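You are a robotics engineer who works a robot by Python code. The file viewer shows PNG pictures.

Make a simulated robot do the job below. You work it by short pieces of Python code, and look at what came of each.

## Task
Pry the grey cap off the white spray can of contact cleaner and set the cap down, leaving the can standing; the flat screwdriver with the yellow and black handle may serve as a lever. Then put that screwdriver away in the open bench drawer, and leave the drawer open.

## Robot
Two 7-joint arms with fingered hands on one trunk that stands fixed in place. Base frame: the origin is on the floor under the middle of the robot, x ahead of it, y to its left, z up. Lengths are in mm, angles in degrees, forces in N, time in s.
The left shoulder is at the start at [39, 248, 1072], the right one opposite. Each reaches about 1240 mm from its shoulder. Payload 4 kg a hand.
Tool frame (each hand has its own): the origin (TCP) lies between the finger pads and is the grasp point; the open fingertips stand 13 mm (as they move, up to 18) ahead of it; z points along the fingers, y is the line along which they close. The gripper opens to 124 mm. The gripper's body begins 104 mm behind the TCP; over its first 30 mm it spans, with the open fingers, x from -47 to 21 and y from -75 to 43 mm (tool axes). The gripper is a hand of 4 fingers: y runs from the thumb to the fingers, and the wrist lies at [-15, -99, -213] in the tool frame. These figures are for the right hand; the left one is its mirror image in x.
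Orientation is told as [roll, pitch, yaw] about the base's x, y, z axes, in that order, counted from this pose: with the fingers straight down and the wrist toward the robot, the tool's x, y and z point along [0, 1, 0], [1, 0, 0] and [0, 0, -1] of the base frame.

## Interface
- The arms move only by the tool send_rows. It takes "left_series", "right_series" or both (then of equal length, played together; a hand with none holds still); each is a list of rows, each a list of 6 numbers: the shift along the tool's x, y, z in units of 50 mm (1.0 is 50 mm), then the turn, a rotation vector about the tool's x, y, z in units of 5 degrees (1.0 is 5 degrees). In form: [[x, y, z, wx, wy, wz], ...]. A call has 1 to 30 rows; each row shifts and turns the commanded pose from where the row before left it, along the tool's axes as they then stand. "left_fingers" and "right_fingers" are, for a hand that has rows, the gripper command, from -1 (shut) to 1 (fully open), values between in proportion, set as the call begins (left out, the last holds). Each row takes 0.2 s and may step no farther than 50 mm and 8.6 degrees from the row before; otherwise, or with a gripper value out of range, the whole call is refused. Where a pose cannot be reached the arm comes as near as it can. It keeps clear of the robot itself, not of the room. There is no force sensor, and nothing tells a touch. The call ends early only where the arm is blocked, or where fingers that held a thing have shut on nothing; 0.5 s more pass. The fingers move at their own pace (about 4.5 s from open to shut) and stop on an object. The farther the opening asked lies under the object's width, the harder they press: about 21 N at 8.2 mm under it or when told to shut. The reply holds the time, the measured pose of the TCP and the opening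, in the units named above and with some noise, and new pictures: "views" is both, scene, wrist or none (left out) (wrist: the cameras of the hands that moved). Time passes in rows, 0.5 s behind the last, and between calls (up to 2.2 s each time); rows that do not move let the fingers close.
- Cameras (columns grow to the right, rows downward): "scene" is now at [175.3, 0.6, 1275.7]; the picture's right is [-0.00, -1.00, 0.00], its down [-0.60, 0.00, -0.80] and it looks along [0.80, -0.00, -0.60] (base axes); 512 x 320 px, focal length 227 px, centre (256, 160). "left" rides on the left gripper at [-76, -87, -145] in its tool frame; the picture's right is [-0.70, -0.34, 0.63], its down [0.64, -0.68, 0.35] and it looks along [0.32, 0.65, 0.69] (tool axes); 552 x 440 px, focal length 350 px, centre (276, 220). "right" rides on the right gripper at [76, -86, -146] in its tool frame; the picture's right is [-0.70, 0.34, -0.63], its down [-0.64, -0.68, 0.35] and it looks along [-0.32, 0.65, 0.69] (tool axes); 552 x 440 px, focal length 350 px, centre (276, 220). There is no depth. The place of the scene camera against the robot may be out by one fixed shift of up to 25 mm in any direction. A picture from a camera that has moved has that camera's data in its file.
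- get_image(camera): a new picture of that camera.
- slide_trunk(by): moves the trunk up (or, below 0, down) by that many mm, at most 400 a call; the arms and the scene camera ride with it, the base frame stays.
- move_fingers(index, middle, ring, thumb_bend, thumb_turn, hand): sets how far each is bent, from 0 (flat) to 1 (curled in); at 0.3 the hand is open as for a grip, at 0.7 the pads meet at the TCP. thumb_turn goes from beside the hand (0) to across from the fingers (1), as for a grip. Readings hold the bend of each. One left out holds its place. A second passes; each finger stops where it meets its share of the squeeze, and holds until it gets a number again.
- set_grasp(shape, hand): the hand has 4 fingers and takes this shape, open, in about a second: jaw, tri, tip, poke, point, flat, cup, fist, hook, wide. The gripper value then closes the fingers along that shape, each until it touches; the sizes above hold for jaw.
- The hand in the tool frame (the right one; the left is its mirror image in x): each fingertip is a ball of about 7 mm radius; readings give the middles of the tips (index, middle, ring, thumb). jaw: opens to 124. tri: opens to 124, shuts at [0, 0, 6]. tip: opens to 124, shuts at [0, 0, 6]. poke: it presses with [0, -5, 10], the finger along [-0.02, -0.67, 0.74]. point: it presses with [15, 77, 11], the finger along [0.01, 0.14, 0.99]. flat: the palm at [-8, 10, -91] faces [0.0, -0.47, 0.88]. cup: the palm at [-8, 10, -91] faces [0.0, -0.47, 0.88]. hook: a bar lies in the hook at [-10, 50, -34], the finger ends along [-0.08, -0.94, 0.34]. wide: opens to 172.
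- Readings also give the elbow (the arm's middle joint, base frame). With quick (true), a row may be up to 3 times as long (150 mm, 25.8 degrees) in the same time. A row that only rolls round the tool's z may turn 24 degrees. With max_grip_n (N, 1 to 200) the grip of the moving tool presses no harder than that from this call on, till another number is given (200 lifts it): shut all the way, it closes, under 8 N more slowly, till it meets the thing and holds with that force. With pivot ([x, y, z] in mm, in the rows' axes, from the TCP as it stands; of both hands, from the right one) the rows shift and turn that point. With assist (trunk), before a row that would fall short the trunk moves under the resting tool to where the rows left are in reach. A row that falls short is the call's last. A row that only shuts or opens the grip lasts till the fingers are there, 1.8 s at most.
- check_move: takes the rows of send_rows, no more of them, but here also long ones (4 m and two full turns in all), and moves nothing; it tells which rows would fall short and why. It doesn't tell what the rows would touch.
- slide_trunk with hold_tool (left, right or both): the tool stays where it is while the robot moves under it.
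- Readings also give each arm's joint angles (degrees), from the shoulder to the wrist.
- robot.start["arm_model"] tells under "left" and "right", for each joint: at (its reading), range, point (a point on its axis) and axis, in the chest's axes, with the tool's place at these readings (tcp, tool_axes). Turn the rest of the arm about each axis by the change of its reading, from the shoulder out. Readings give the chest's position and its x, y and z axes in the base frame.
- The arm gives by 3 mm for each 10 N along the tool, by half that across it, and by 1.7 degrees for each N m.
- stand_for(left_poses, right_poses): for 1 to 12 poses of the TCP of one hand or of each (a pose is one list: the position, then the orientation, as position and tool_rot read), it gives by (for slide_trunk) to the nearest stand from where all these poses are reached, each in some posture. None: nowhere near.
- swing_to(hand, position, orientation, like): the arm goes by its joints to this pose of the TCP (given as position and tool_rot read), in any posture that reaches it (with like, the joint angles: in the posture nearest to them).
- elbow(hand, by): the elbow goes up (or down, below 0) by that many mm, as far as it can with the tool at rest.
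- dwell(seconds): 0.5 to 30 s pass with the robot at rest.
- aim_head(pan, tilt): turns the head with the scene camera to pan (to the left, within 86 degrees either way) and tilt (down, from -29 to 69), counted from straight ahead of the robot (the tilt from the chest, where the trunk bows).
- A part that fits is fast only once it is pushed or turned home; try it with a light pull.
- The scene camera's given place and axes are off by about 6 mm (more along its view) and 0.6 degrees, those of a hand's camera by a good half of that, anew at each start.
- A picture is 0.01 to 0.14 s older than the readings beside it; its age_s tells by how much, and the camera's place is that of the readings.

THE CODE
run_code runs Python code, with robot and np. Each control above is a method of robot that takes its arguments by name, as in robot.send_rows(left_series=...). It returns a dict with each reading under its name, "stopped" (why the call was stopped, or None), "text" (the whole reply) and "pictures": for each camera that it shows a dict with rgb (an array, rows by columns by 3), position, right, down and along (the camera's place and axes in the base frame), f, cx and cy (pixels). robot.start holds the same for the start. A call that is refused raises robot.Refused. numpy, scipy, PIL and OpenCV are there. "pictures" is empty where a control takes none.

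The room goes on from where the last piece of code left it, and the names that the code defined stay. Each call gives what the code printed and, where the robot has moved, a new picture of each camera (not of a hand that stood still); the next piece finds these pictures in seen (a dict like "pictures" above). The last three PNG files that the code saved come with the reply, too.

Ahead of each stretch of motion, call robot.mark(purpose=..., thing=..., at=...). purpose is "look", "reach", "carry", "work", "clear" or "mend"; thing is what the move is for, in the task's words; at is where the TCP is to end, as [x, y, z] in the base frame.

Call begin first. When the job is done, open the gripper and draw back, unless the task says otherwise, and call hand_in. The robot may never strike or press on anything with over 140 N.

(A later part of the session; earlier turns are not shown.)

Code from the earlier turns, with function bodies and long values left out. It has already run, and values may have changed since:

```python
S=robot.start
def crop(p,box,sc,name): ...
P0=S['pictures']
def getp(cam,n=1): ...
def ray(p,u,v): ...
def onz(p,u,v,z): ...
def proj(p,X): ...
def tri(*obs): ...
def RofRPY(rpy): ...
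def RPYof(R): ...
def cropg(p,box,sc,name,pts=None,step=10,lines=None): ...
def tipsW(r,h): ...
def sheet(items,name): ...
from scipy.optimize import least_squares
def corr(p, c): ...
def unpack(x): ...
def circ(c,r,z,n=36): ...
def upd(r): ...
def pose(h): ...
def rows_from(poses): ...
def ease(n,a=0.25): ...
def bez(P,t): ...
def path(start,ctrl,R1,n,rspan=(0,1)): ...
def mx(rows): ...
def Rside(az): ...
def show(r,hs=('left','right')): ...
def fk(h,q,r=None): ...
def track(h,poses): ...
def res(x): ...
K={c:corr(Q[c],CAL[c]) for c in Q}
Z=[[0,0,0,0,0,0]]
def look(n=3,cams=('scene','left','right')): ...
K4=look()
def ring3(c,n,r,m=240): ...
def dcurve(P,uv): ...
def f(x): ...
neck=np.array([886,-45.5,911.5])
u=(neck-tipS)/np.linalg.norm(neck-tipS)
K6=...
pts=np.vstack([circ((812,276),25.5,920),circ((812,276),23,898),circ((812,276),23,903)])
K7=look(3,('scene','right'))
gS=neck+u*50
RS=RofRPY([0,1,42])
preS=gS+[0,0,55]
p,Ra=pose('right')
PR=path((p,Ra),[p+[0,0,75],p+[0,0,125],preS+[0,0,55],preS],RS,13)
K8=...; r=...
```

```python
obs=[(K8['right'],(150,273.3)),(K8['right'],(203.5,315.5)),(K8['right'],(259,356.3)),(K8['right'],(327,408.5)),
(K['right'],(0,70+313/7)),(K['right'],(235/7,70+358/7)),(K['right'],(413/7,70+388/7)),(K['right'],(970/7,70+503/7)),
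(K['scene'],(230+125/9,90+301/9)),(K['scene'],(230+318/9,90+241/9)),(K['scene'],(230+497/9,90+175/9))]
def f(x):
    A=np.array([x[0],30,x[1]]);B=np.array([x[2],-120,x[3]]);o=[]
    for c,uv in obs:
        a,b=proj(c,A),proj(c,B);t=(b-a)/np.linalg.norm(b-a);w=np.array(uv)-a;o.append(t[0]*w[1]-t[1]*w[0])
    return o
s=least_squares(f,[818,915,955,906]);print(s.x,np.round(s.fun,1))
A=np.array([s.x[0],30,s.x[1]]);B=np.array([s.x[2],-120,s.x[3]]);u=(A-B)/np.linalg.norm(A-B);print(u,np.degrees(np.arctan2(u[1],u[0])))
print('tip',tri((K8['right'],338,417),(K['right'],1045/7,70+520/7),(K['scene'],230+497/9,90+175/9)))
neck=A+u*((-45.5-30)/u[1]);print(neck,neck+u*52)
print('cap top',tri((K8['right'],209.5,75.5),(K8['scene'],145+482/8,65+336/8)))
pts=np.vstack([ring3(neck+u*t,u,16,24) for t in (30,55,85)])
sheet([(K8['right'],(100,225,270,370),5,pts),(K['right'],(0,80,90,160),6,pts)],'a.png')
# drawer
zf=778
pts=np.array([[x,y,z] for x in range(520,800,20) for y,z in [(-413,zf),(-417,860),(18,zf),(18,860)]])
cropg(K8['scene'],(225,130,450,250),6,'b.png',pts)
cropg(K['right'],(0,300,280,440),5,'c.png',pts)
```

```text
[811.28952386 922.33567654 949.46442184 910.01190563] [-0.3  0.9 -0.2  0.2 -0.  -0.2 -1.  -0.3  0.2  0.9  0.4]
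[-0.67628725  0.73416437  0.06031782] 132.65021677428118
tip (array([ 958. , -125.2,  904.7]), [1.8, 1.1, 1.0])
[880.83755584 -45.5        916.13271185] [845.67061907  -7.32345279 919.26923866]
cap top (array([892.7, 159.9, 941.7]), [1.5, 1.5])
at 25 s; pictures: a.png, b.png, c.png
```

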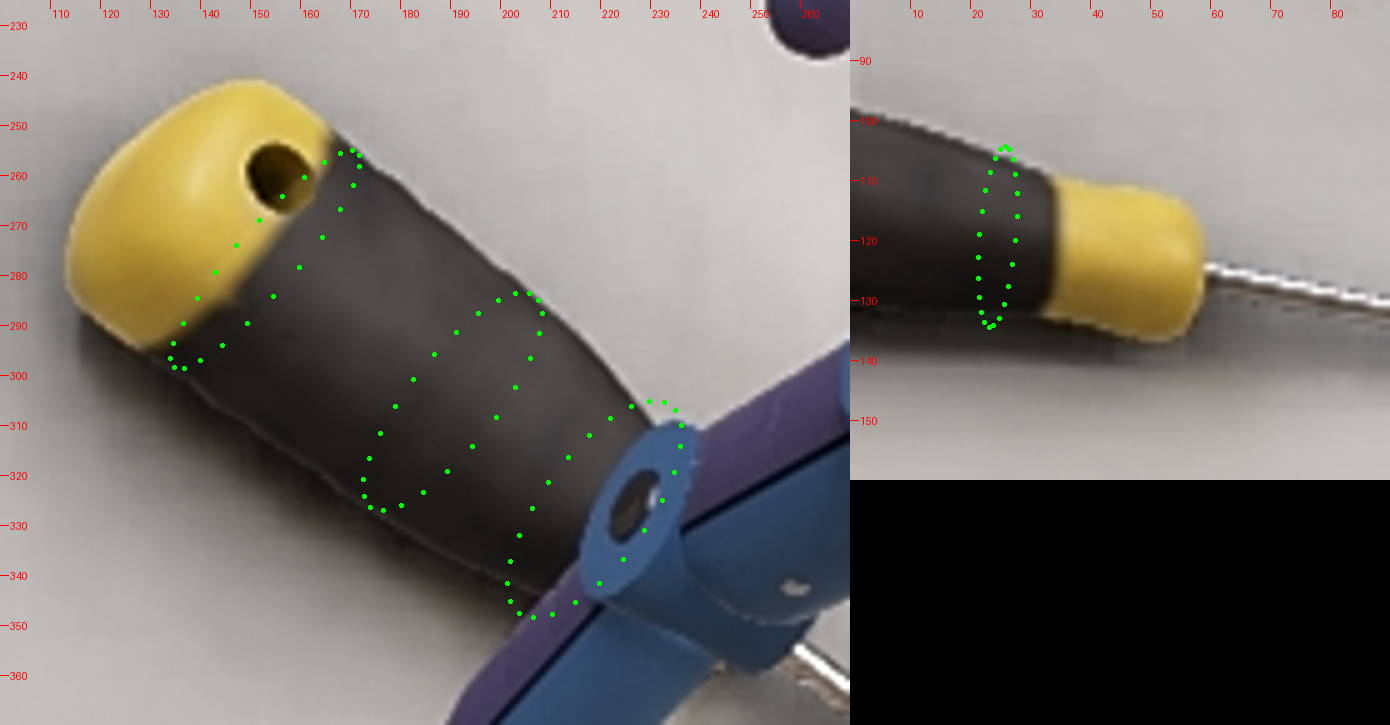

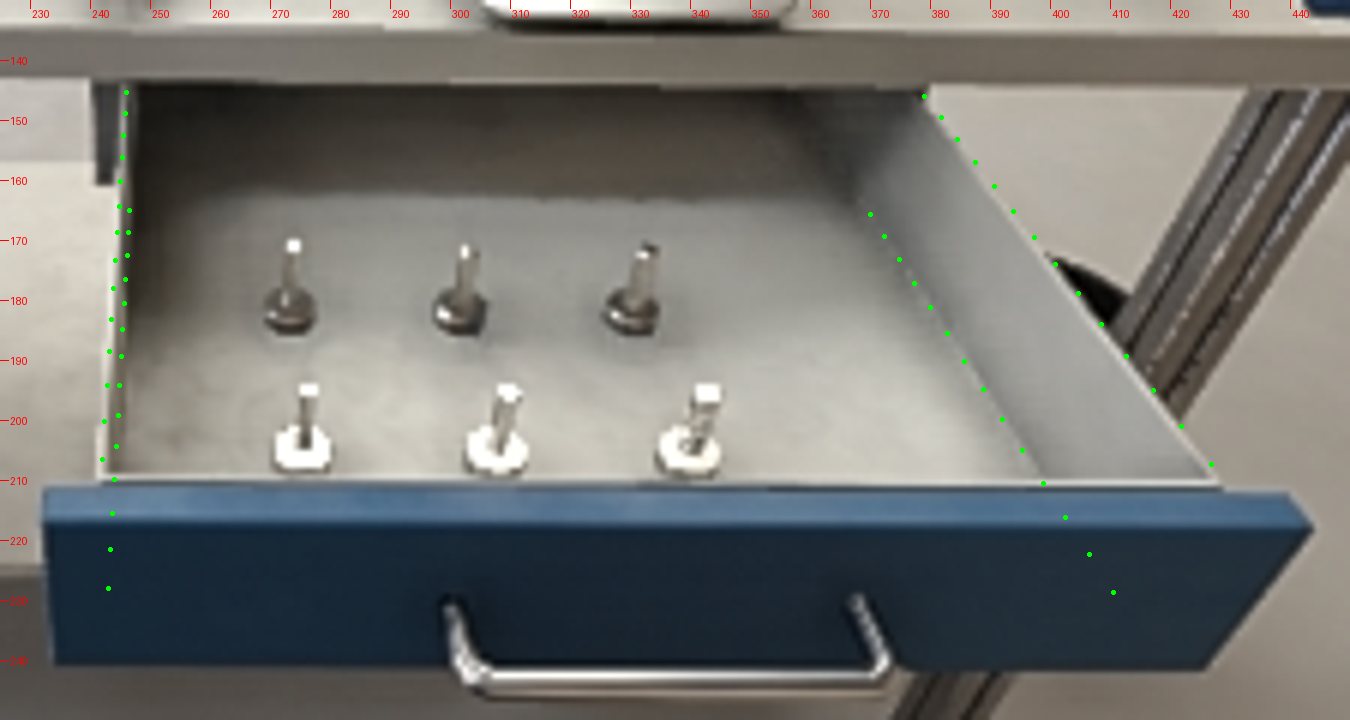

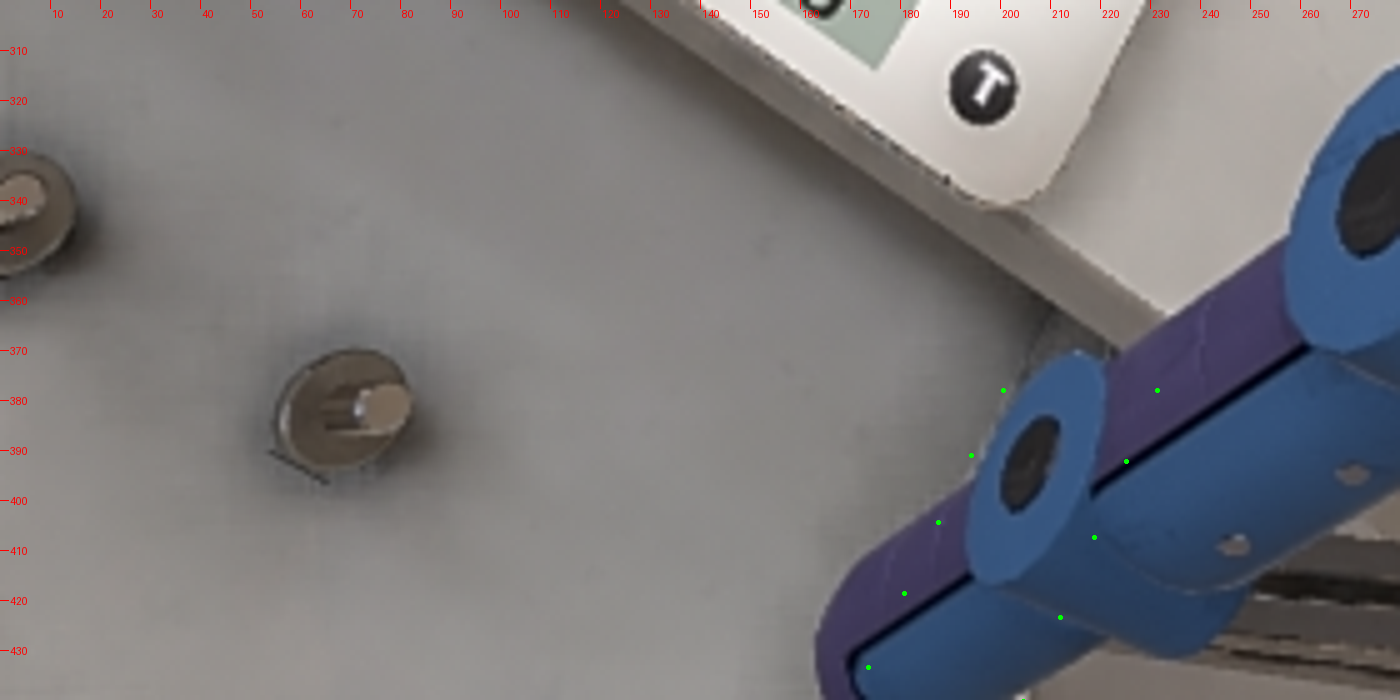

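```python
gS=np.array([844.5,-4,921.]);RS=RofRPY([0,1,42.6])
p,Ra=pose('right')
robot.mark(purpose='reach',thing='flat screwdriver with the yellow and black handle',at=gS.tolist())
r=upd(robot.send_rows(right_series=rows_from(path((p,Ra),[gS+[0,0,25],gS],RS,7)),right_fingers=-0.1));show(r,['right'])
K9=look(2,('right',))
r=upd(robot.send_rows(right_series=Z,right_fingers=-1));show(r,['right'])
K10=look(2,('right','scene'))
sheet([(K9['right'],(120,170,360,400),3),(K10['right'],(120,170,360,400),3)],'a.png')
```

```text
stopped None clock 26.8
right ('position', [844.0, -6.0, 920.4]) ('tool_rot', [0.1, 1.3, 42.4]) ('gripper_width', 56.3) ('bend', [0.52, 0.52, 0.95, 0.52, 1.0]) ('fingertips', [[9.5, 35.7, 4.9], [-9.7, 34.6, 4.7], [-23.9, -10.4, -66.6], [0.2, -36.1, 6.3]]) ('joint angles', [93.3, 29.0, -75.3, 89.8, -105.4, 67.9, -161.7]) ('elbow', [509.7, -472.3, 1043.6])
stopped None clock 28.5
right ('position', [844.2, -5.3, 921.5]) ('tool_rot', [0.1, 1.2, 42.4]) ('gripper_width', 31.0) ('bend', [0.59, 0.59, 0.99, 0.61, 1.0]) ('fingertips', [[9.0, 24.4, 4.8], [-8.9, 24.1, 5.5], [-24.3, -9.0, -73.5], [1.0, -20.5, 8.0]]) ('joint angles', [93.3, 29.0, -75.2, 89.8, -105.4, 67.9, -161.6]) ('elbow', [509.7, -472.3, 1043.6])
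at 29 s; pictures: scene, right, a.png
```

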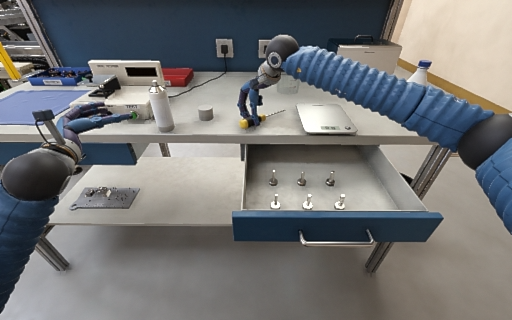

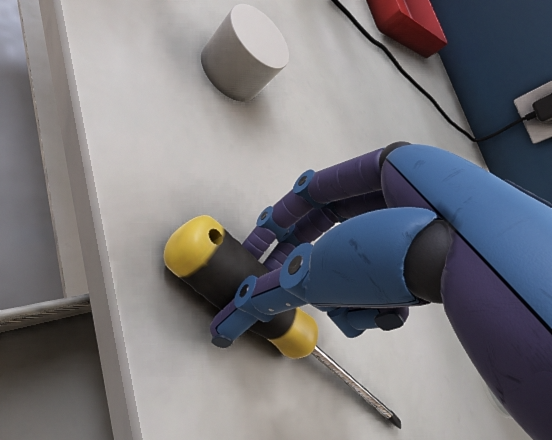

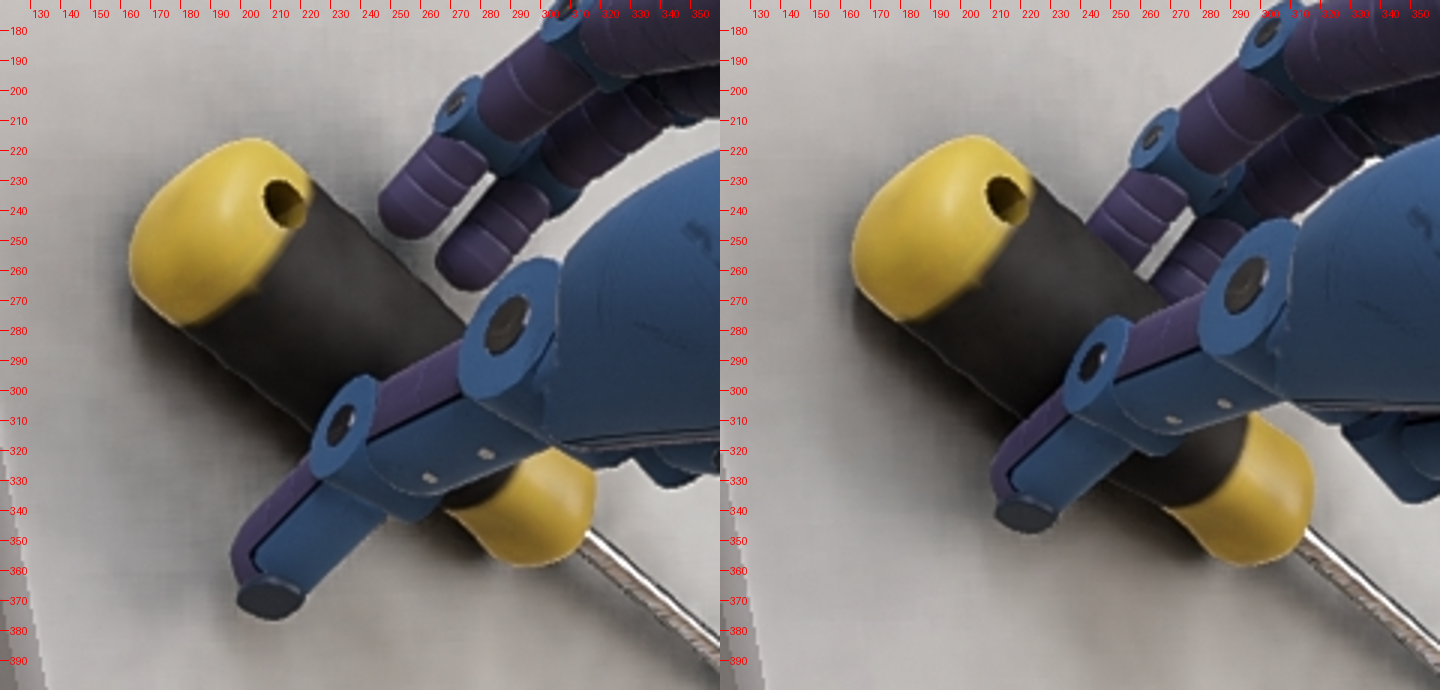

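```python
p,Ra=pose('right')
for yaw in (90,80,70):
    RD=RofRPY([0,1.2,yaw]);pD=np.array([598,-335,799.])
    PR=path((p,Ra),[p+[0,0,130],[680,-180,1050],pD+[0,0,230],pD+[0,0,105]],RD,18,(0.1,0.9))
    PR2=path(PR[-1],[pD],RD,8)
    c=robot.check_move(right_series=rows_from(PR+PR2[1:]));print(yaw,mx(rows_from(PR)),c['text'])
    print(track('right',PR+PR2))
print(np.array([q for q,_ in PR]).round(0))
```

```text
90 (np.float64(37.0), np.float64(4.2)) right hand would fall short: row 6, 7, 8, 9, 10, 11, 12, 13, 14, 15 (row 6: joint 7 at its end (1 is at the shoulder); short by 8.0 mm and 1.0 degrees; another posture of the arm reaches the last pose; with assist the robot looks for a place from which the rows are in reach)
right fingertips at the last pose, as now bent (base frame): [[590.0, -310.0, 791.0], [608.0, -310.0, 791.0], [622.0, -341.0, 871.0], [599.0, -355.0, 789.0]]
(array([ 135.,   58., -147.,  131., -116.,   27., -172.]), array([[  39., -163., 1071.],
       [  39., -248., 1071.],
       [ 105., -380., 1121.],
       [ 291., -678., 1224.],
       [ 382., -575., 1146.],
       [ 505., -321.,  981.],
       [ 528., -298.,  937.],
       [ 580., -261.,  766.]]))
80 (np.float64(37.0), np.float64(3.3)) right hand would fall short: row 7, 8, 9, 10, 11, 12, 13, 14, 15 (row 7: joint 7 at its end (1 is at the shoulder); short by 20.0 mm and 2.0 degrees; another posture of the arm reaches the last pose; with assist the robot looks for a place from which the rows are in reach)
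right fingertips at the last pose, as now bent (base frame): [[594.0, -308.0, 791.0], [611.0, -312.0, 791.0], [620.0, -345.0, 871.0], [595.0, -354.0, 789.0]]
(array([ 137.,   60., -147.,  130., -110.,   28., -172.]), array([[  39., -163., 1071.],
       [  39., -248., 1071.],
       [  99., -383., 1119.],
       [ 273., -689., 1219.],
       [ 371., -590., 1146.],
       [ 512., -340.,  991.],
       [ 535., -317.,  946.],
       [ 583., -278.,  775.]]))
70 (np.float64(37.0), np.float64(2.4)) right hand would fall short: row 8, 9, 10, 11, 12, 13, 14, 15 (row 8: joint 7 at its end (1 is at the shoulder); short by 17.0 mm and 1.0 degrees; another posture of the arm reaches the last pose; with assist the robot looks for a place from which the rows are in reach)
right fingertips at the last pose, as now bent (base frame): [[598.0, -308.0, 791.0], [615.0, -314.0, 791.0], [618.0, -349.0, 871.0], [591.0, -354.0, 789.0]]
(array([ 138.,   63., -147.,  129., -105.,   29., -172.]), array([[  39., -163., 1071.],
       [  39., -248., 1071.],
       [  94., -387., 1117.],
       [ 256., -700., 1213.],
       [ 362., -604., 1145.],
       [ 520., -359.,  999.],
       [ 543., -336.,  955.],
       [ 587., -295.,  783.]]))
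[[ 844.   -5.  922.]
 [ 844.   -6.  931.]
 [ 842.   -8.  946.]
 [ 835.  -15.  967.]
 [ 821.  -31.  988.]
 [ 801.  -55. 1006.]
 [ 778.  -81. 1018.]
 [ 755. -110. 1025.]
 [ 733. -139. 1028.]
 [ 710. -168. 1028.]
 [ 688. -198. 1026.]
 [ 667. -227. 1020.]
 [ 647. -257. 1010.]
 [ 628. -285.  995.]
 [ 613. -310.  974.]
 [ 603. -325.  950.]
 [ 599. -332.  929.]
 [ 598. -335.  913.]
 [ 598. -335.  904.]]
at 29 s; pictures: scene
```

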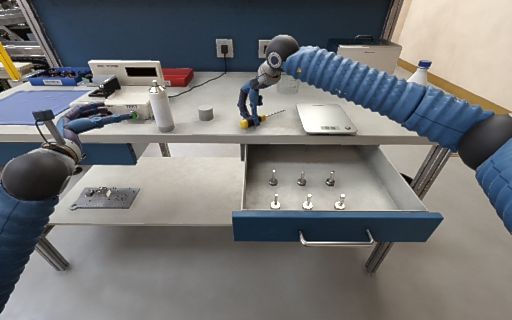

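```python
p,Ra=pose('right')
for yaw,pD in [(-75,[697,-335,799.]),(-68,[695,-332,799.]),(0,[645,-205,799.])]:
    RD=RofRPY([0,1.2,yaw]);pD=np.array(pD)
    PR=path((p,Ra),[p+[0,0,130],pD+[0,0,270],pD+[0,0,125]],RD,22,(0.1,0.95))
    PR2=path(PR[-1],[pD],RD,7)
    c=robot.check_move(right_series=rows_from(PR+PR2[1:]));print(yaw,mx(rows_from(PR)),c['text'])
    print(track('right',PR+PR2))
bo=[(273.3,181.5),(301.8,181.6),(330.3,181.7),(275.5,204.5),(307.7,204.6),(339.7,204.7)]
print([onz(K8['scene'],*uv,784.5).round(0) for uv in bo])
```

```text
-75 (np.float64(26.4), np.float64(8.0)) every row is in reach
right fingertips at the last pose, as now bent (base frame): [[712.0, -355.0, 792.0], [695.0, -359.0, 791.0], [672.0, -333.0, 871.0], [692.0, -314.0, 789.0]]
(array([ 101.,   52., -100.,  112., -117.,  107.,  -48.]), array([[  39., -163., 1071.],
       [  39., -248., 1071.],
       [ 134., -372., 1076.],
       [ 385., -638., 1082.],
       [ 494., -526., 1060.],
       [ 658., -248., 1014.],
       [ 666., -279.,  970.],
       [ 697., -335.,  799.]]))
-68 (np.float64(26.3), np.float64(7.5)) every row is in reach
right fingertips at the last pose, as now bent (base frame): [[712.0, -350.0, 791.0], [696.0, -356.0, 791.0], [670.0, -333.0, 871.0], [687.0, -311.0, 789.0]]
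(array([  96.,   54.,  -94.,  114., -122.,  107.,  -55.]), array([[  39., -163., 1071.],
       [  39., -248., 1071.],
       [ 131., -374., 1068.],
       [ 375., -646., 1057.],
       [ 483., -532., 1042.],
       [ 646., -250., 1014.],
       [ 658., -280.,  970.],
       [ 695., -332.,  799.]]))
0 (np.float64(22.5), np.float64(2.9)) every row is in reach
right fingertips at the last pose, as now bent (base frame): [[669.0, -195.0, 791.0], [669.0, -213.0, 791.0], [638.0, -228.0, 871.0], [624.0, -204.0, 789.0]]
(array([  85.,   56.,  -82.,  127., -132.,   80., -107.]), array([[  39., -163., 1071.],
       [  39., -248., 1071.],
       [ 124., -377., 1051.],
       [ 353., -659., 1004.],
       [ 439., -527., 1004.],
       [ 550., -220., 1014.],
       [ 583., -220.,  970.],
       [ 645., -205.,  799.]]))
[array([690., -69., 784.]), array([ 690., -159.,  784.]), array([ 690., -249.,  784.]), array([594., -70., 784.]), array([ 594., -161.,  784.]), array([ 595., -251.,  784.])]
at 29 s; pictures: scene
```

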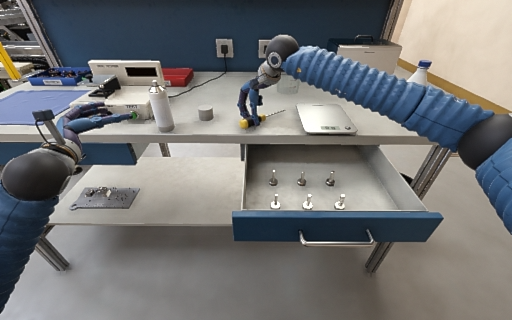

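```python
p,Ra=pose('right')
RD=RofRPY([0,1.2,0]);pD=np.array([641,-205,799.])
PR=path((p,Ra),[p+[0,0,135],pD+[0,0,260],pD+[0,0,80]],RD,17,(0.12,0.85))
print(np.array([np.r_[q,q+R@[-163,0,14]] for q,R in PR]).round(0))
robot.mark(purpose='carry',thing='flat screwdriver with the yellow and black handle',at=pD.tolist())
r=upd(robot.send_rows(right_series=rows_from(PR)));show(r,['right'])
K11=look(3,('right','scene'))
B=np.array([[690,-69],[690,-159],[690,-249],[594,-70],[594,-161],[595,-251]])
pts=np.vstack([np.c_[B,np.full(6,784.5)],np.c_[B,np.full(6,826)],[[642,y,778] for y in range(-150,-420,-20)],[[x,-413,778] for x in range(520,800,20)],[[x,17,778] for x in range(520,800,20)]])
cropg(K11['right'],(0,0,552,440),2,'a.png',pts,step=20)
cropg(K11['scene'],(225,110,450,250),6,'b.png',pts)
```

```text
[[ 844.   -5.  922.  954. -126.  907.]
 [ 844.   -6.  929.  954. -126.  915.]
 [ 842.   -7.  943.  952. -128.  929.]
 [ 837.  -12.  962.  947. -133.  947.]
 [ 826.  -23.  983.  930. -149.  968.]
 [ 808.  -41. 1001.  903. -174.  986.]
 [ 788.  -61. 1012.  872. -201.  998.]
 [ 766.  -82. 1018.  839. -228. 1004.]
 [ 744. -104. 1018.  806. -255. 1004.]
 [ 722. -125. 1014.  772. -280. 1000.]
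 [ 701. -146. 1005.  740. -304.  991.]
 [ 681. -165.  990.  708. -326.  976.]
 [ 665. -182.  970.  679. -344.  956.]
 [ 652. -194.  945.  654. -357.  931.]
 [ 645. -201.  920.  645. -364.  906.]
 [ 642. -204.  901.  642. -367.  887.]
 [ 641. -205.  887.  641. -368.  873.]
 [ 641. -205.  879.  641. -368.  865.]]
stopped None clock 33.1
right ('position', [638.9, -203.7, 876.4]) ('tool_rot', [-0.3, 0.7, -0.1]) ('gripper_width', 30.6) ('bend', [0.59, 0.59, 1.0, 0.61, 1.0]) ('fingertips', [[9.0, 24.4, 4.8], [-8.9, 24.1, 5.5], [-23.9, -7.3, -79.0], [1.0, -20.5, 8.0]]) ('joint angles', [90.9, 56.0, -78.6, 128.6, -124.4, 85.4, -108.5]) ('elbow', [356.3, -661.8, 1038.2])
at 33 s; pictures: scene, right, a.png, b.png
```

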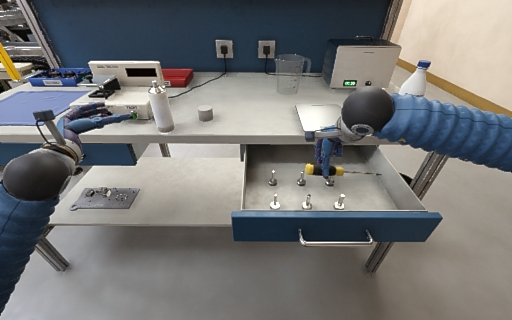

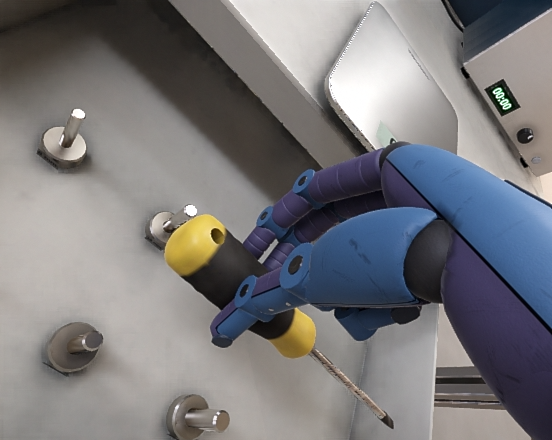

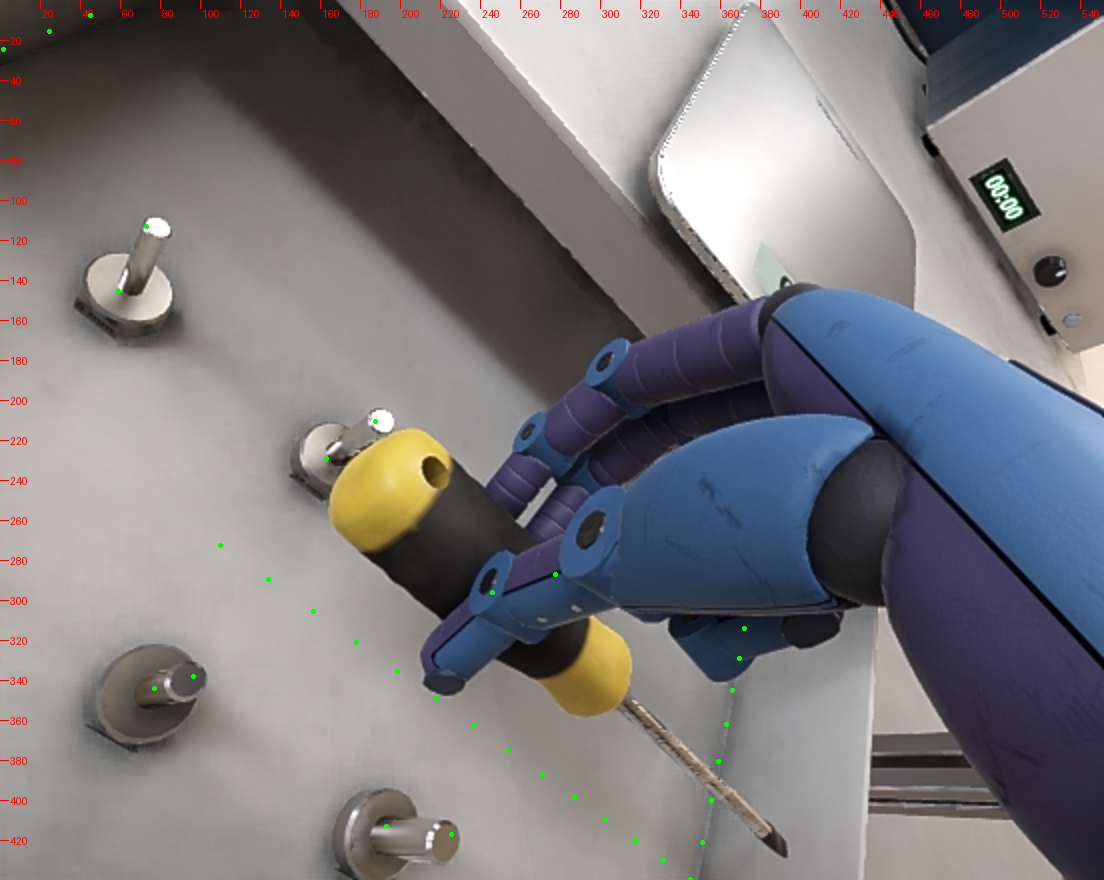

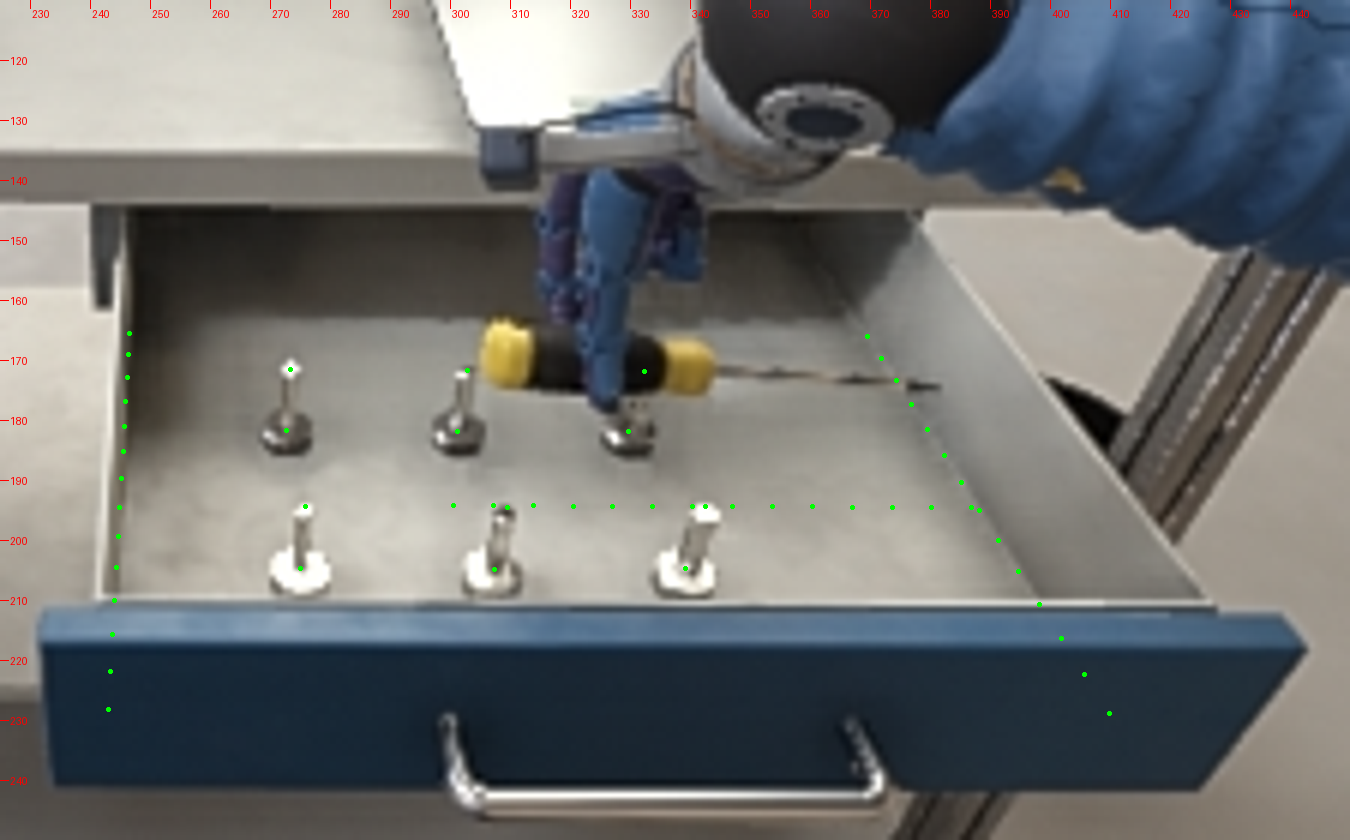

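```python
c=K11['right']
for a,b in [((64,143.5),bo[0]),((165,227.5),bo[1]),((73,346),bo[4]),((190.5,415),bo[5])]:
    print(tri((c,*a),(K8['scene'],*b)))
for a,b in [((78,113.5),(274,170.7)),((190.5,210),(302.7,171.7)),((93.5,340.5),(276.5,194.8)),((93.5,340.5),(309.7,195)),((221.5,421),(343,195.2))]:
    print('top',tri((c,*a),(K8['scene'],*b)))
print('b2',tri((c,190.5,210),(K['right'],4.5,338.5)))
# floor/wall line
obs=[(c,(365.5,345)),(c,(356.5,400)),(c,(349.5,436)),(K['right'],(210,363.5)),(K8['scene'],(398.7,210)),(K8['scene'],(377,177))]
def f(x):
    o=[]
    for cc_,uv in obs:
        a,b=proj(cc_,[600,x[0],x[1]]),proj(cc_,[750,x[0],x[1]]);t=(b-a)/np.linalg.norm(b-a);w=np.array(uv)-a;o.append(t[0]*w[1]-t[1]*w[0])
    return o
s=least_squares(f,[-413,778]);print(s.x,s.fun)
sheet([(c,(25,100,105,180),6),(c,(35,310,115,390),6),(c,(155,370,235,440),6)],'a.png')
print('tip',tri((c,393,427),(K11['scene'],382,174.5)),'neck',tri((c,311,349.5),(K11['scene'],344,171.3)))
```

```text
(array([695.6, -69.3, 779.8]), [0.9, 0.9])
(array([ 694.6, -160.2,  780.2]), [0.3, 0.3])
(array([ 591.6, -159.4,  787.8]), [0.2, 0.2])
(array([ 592.9, -249.5,  786.2]), [0.4, 0.4])
top (array([692.8, -70. , 825.5]), [0.6, 0.6])
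top (array([ 697.4, -160.2,  818.4]), [1.3, 1.3])
top (array([ 585.6, -112.7,  842.1]), [44.5, 44.5])
top (array([ 592.6, -160.3,  824.8]), [0.4, 0.4])
top (array([ 592.2, -249.8,  825.1]), [0.1, 0.1])
b2 (array([ 692.9, -160.6,  824.4]), [0.2, 0.2])
[-417.97893534  773.98513344] [-1.17314721  0.58905383  0.65417139  0.2620438  -0.38415216 -0.73734228]
tip (array([ 641.9, -368.1,  857.1]), [0.3, 0.3]) neck (array([ 640.5, -259.2,  870.9]), [1.4, 1.4])
at 33 s; pictures: a.png
```

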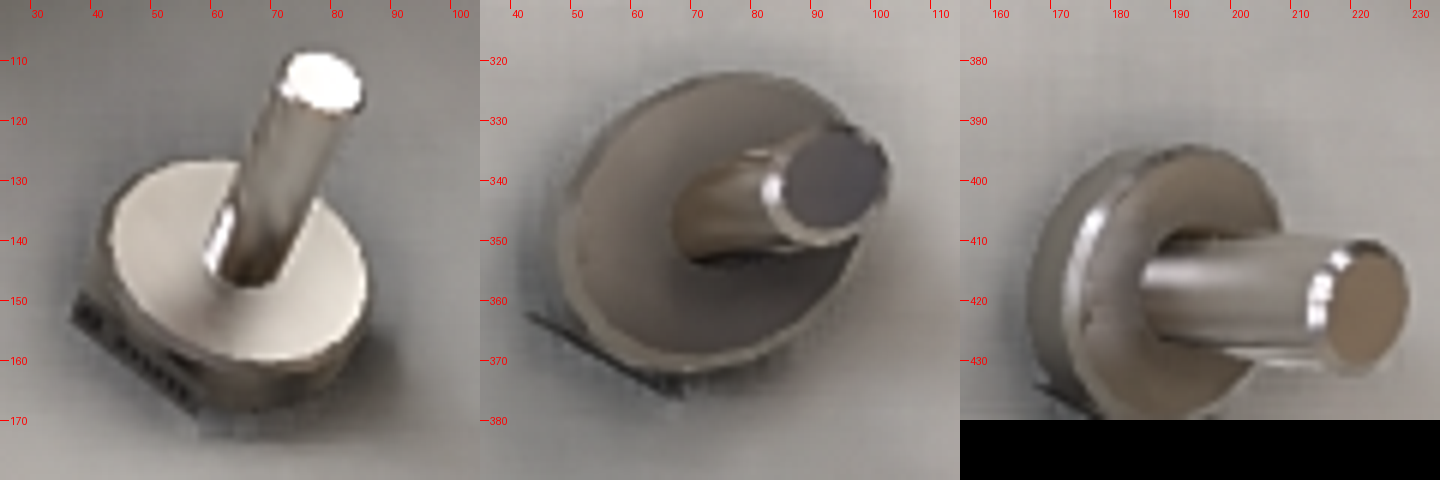

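```python
# continue from the commanded pose
p,Ra=pose('right')
off=RofRPY(S['right_tool_rot']).T@(np.array(P0['right']['position'])-S['right_position'])
q=getp('right',4);print('now',q['position']-Ra@np.array([74.5,-86.3,-145]))
pD=np.array([640.5,-205,796.]);p=(p+np.array([641,-205,879.]))/2
PR=path((p,RD),[pD+[0,0,6]],RD,7)+[(pD+[0,0,2.5],RD),(pD,RD)]
robot.mark(purpose='carry',thing='flat screwdriver with the yellow and black handle',at=pD.tolist())
r=upd(robot.send_rows(right_series=rows_from(PR)));show(r,['right'])
K12=look(3,('right','scene'))
sheet([(K11['right'],(140,190,410,440),3),(K12['right'],(140,190,410,440),3)],'a.png')
cropg(K12['scene'],(260,140,410,220),9,'b.png')
```

```text
now [ 640.59540516 -203.30560607  878.1485319 ]
stopped None clock 35.1
right ('position', [642.0, -202.5, 797.3]) ('tool_rot', [-0.3, 0.7, -0.1]) ('gripper_width', 31.9) ('bend', [0.59, 0.59, 1.0, 0.6, 1.0]) ('fingertips', [[9.0, 24.4, 4.8], [-8.9, 24.1, 5.5], [-24.5, -5.6, -80.1], [1.1, -19.4, 7.9]]) ('joint angles', [84.6, 56.0, -81.9, 127.8, -132.7, 81.0, -106.7]) ('elbow', [352.9, -658.8, 1001.7])
at 35 s; pictures: scene, right, a.png, b.png
```

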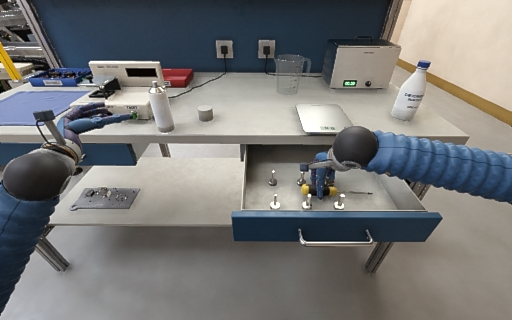

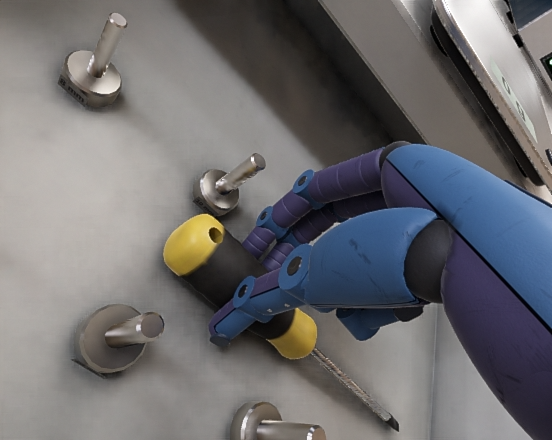

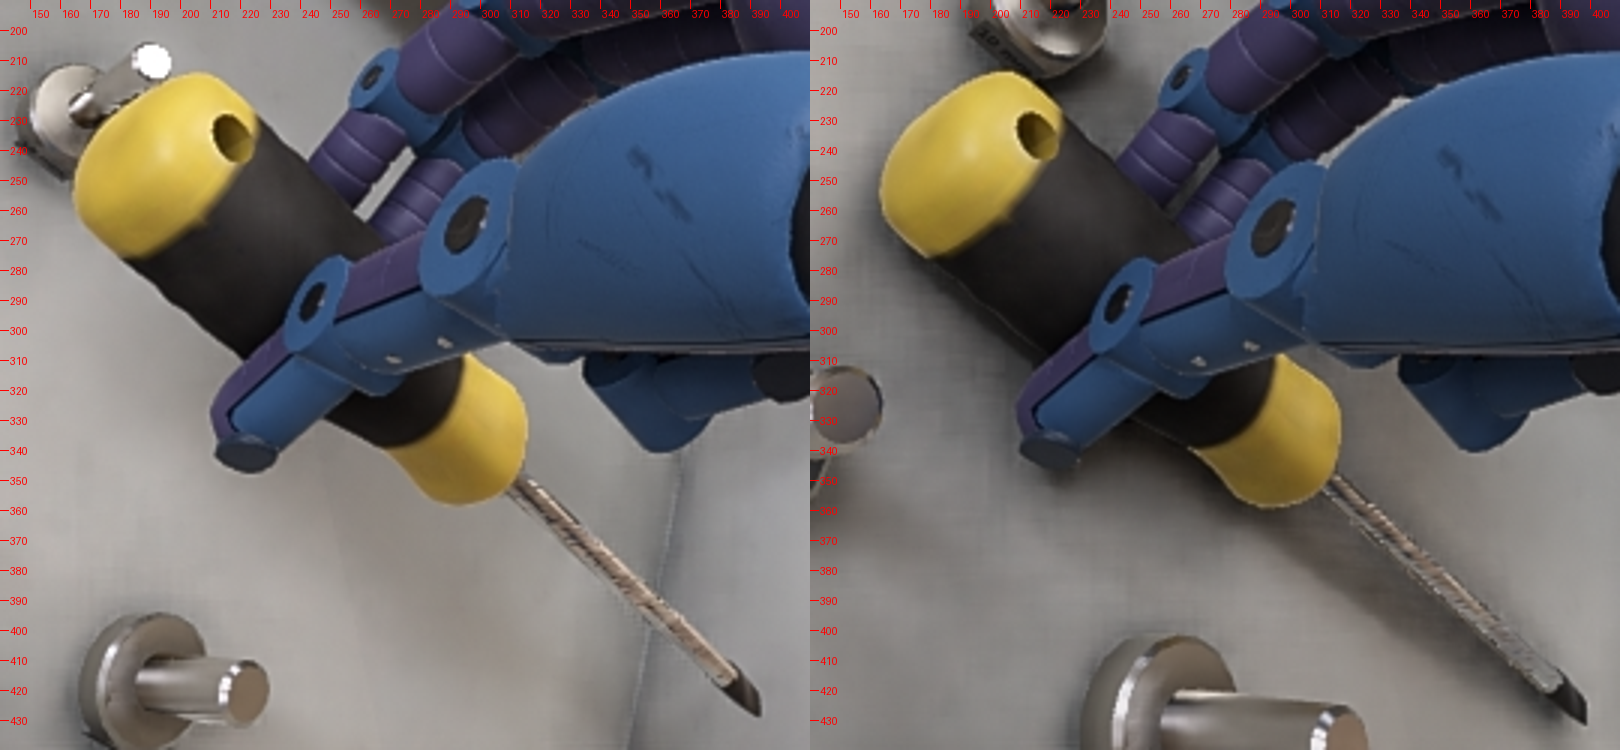

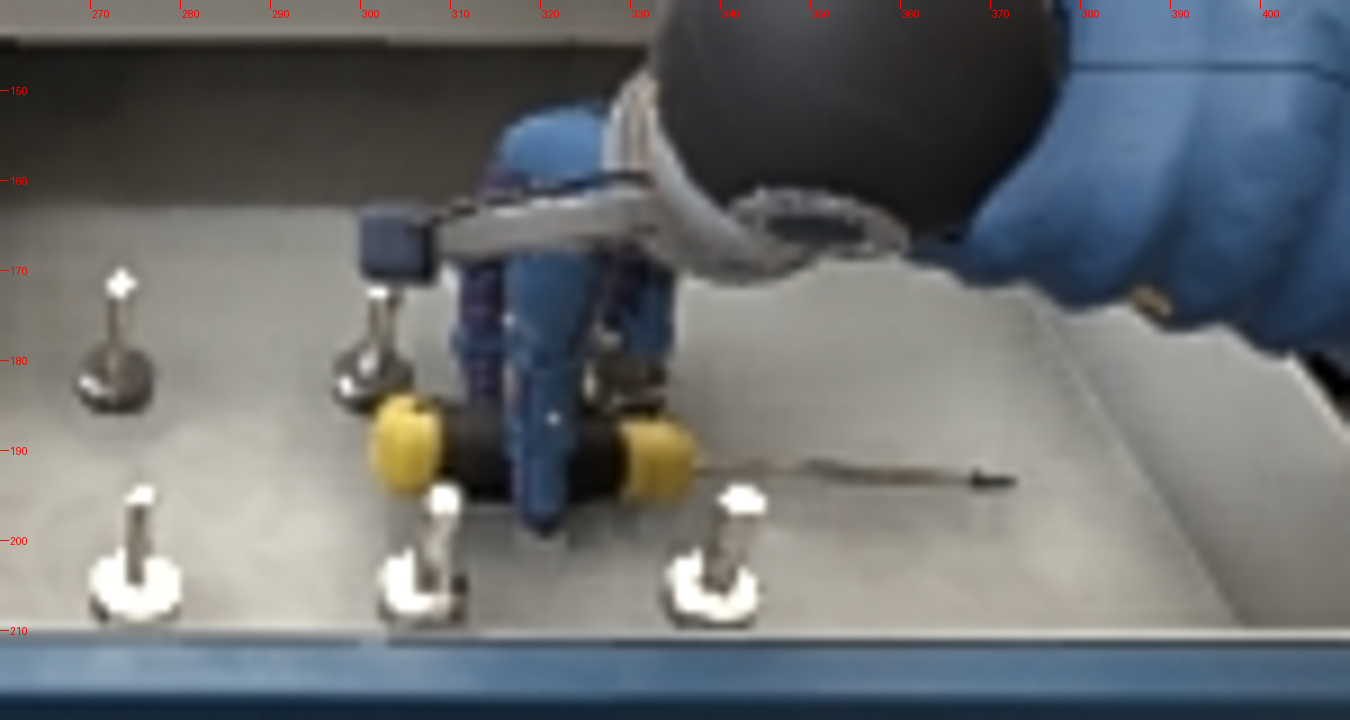

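```python
r=upd(robot.send_rows(right_series=[[0,0,0.03,0,0,0]]));show(r,['right'])
robot.mark(purpose='clear',thing='flat screwdriver with the yellow and black handle',at=[625,-215,1010])
r=upd(robot.send_rows(right_series=Z,right_fingers=-0.1));show(r,['right'])
```

```text
stopped None clock 35.4
right ('position', [641.9, -202.8, 797.1]) ('tool_rot', [-0.3, 0.7, -0.1]) ('gripper_width', 31.6) ('bend', [0.59, 0.59, 1.0, 0.6, 1.0]) ('fingertips', [[9.0, 24.4, 4.8], [-10.2, 23.0, 5.1], [-24.5, -5.6, -80.1], [1.2, -20.6, 7.8]]) ('joint angles', [84.6, 56.1, -81.9, 127.9, -132.8, 80.9, -106.7]) ('elbow', [350.6, -661.6, 1001.5])
stopped None clock 36.9
right ('position', [641.2, -204.8, 792.8]) ('tool_rot', [-0.2, 1.0, -0.1]) ('gripper_width', 55.0) ('bend', [0.52, 0.52, 0.95, 0.52, 1.0]) ('fingertips', [[9.4, 35.0, 4.7], [-8.3, 34.9, 5.7], [-24.1, -10.1, -67.1], [0.4, -36.3, 6.2]]) ('joint angles', [84.3, 56.2, -81.9, 127.8, -132.7, 80.6, -106.7]) ('elbow', [351.6, -657.6, 1001.9])
at 37 s; pictures: scene, right
```

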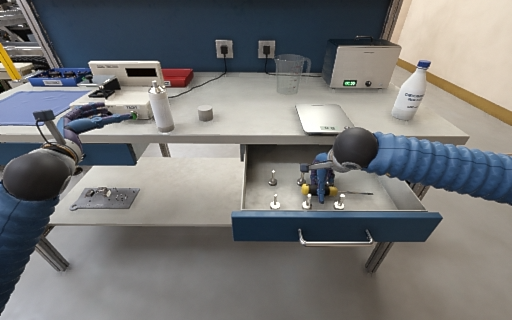

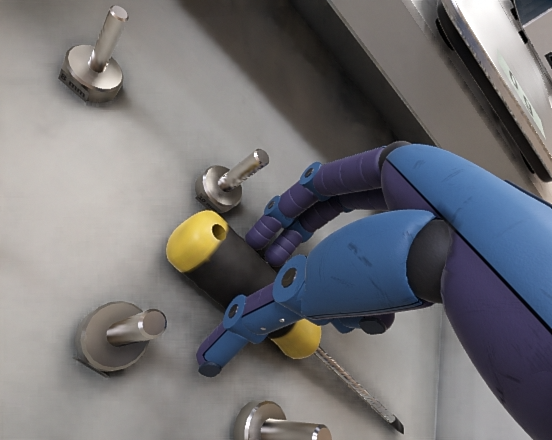

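```python
p,Ra=pose('right')
PR=path((p,Ra),[p+[0,0,70]],Ra,5)
robot.mark(purpose='clear',thing='flat screwdriver with the yellow and black handle',at=(p+[0,0,210]).tolist())
r=upd(robot.send_rows(right_series=rows_from(PR)))
r=upd(robot.send_rows(right_series=rows_from(path(PR[-1],[p+[0,0,210]],Ra,8)),right_fingers=1));show(r)
KF=look(3)
cropg(KF['scene'],(0,0,512,320),3,'a.png',step=50)
sheet([(K['scene'],(225,130,450,250),3),(KF['scene'],(225,130,450,250),3)],'b.png')
```

```text
stopped None clock 40.3
left ('position', [697.6, 350.6, 1013.3]) ('tool_rot', [-89.9, 0.0, 60.0]) ('gripper_width', 88.9) ('bend', [0.41, 0.41, 0.41, 0.42, 0.99]) ('fingertips', [[-8.0, 51.6, 5.8], [9.2, 52.3, 4.9], [25.6, 53.7, 1.0], [-0.1, -53.2, 6.3]]) ('joint angles', [20.3, 37.5, 0.3, 136.1, 2.2, -59.9, 125.4]) ('elbow', [160.8, 563.0, 678.8])
right ('position', [641.4, -206.1, 1003.9]) ('tool_rot', [-0.2, 1.0, -0.1]) ('gripper_width', 116.9) ('bend', [0.3, 0.3, 0.95, 0.22, 0.98]) ('fingertips', [[9.0, 68.6, 5.1], [-8.9, 69.2, 4.6], [-24.8, -10.5, -67.3], [0.4, -69.0, 0.8]]) ('joint angles', [100.0, 54.7, -72.7, 125.4, -112.3, 91.9, -112.5]) ('elbow', [367.5, -651.4, 1095.6])
at 44 s; pictures: scene, right, a.png, b.png
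```

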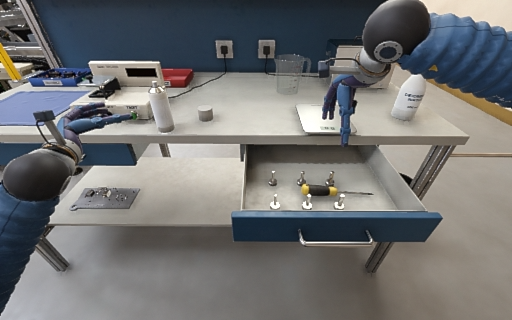

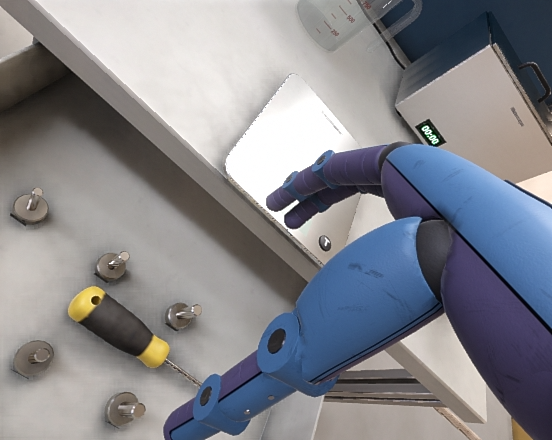

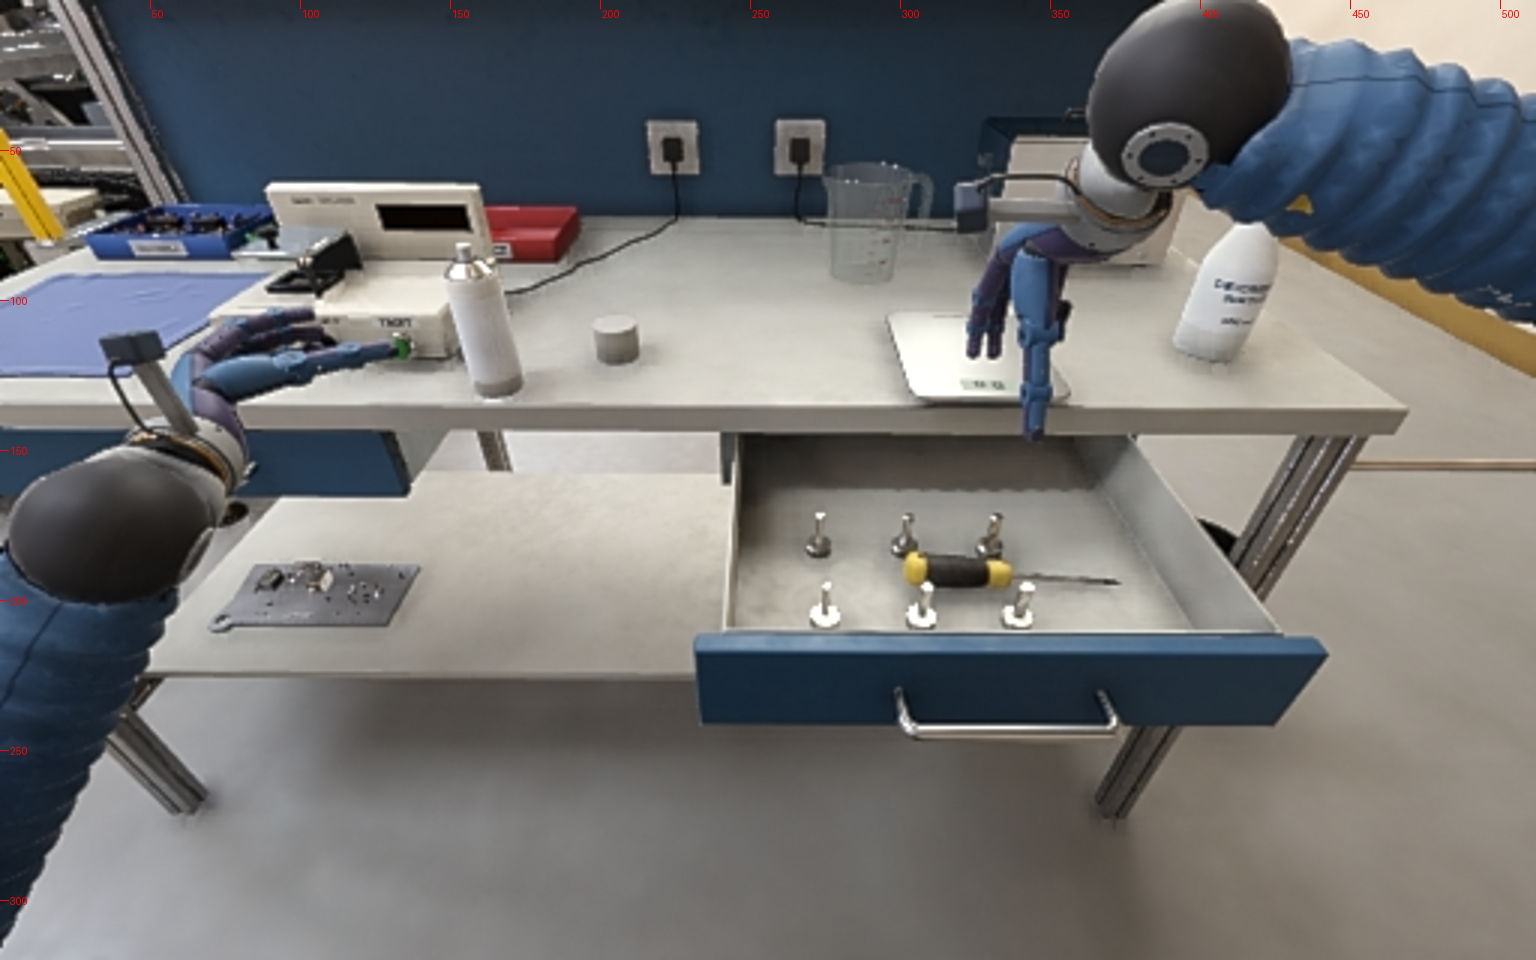

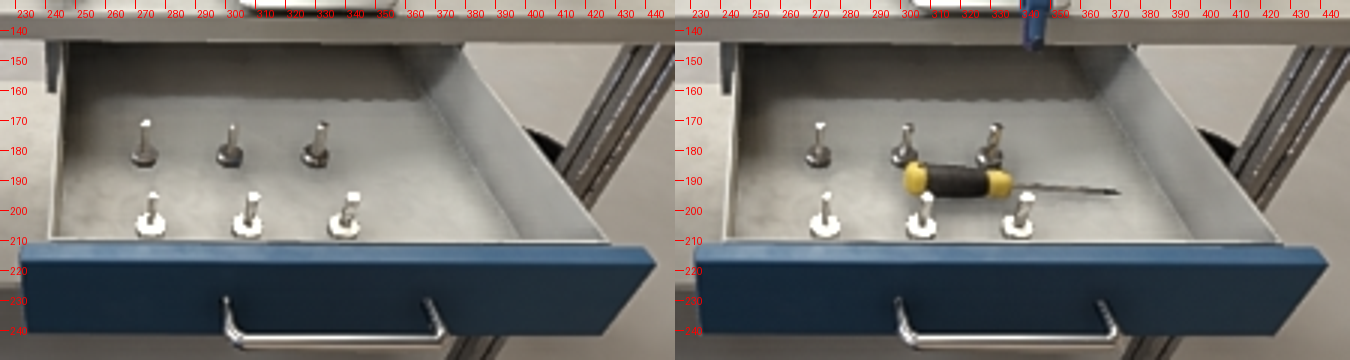

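Request:
hand_in()

```text
Handed in.
```

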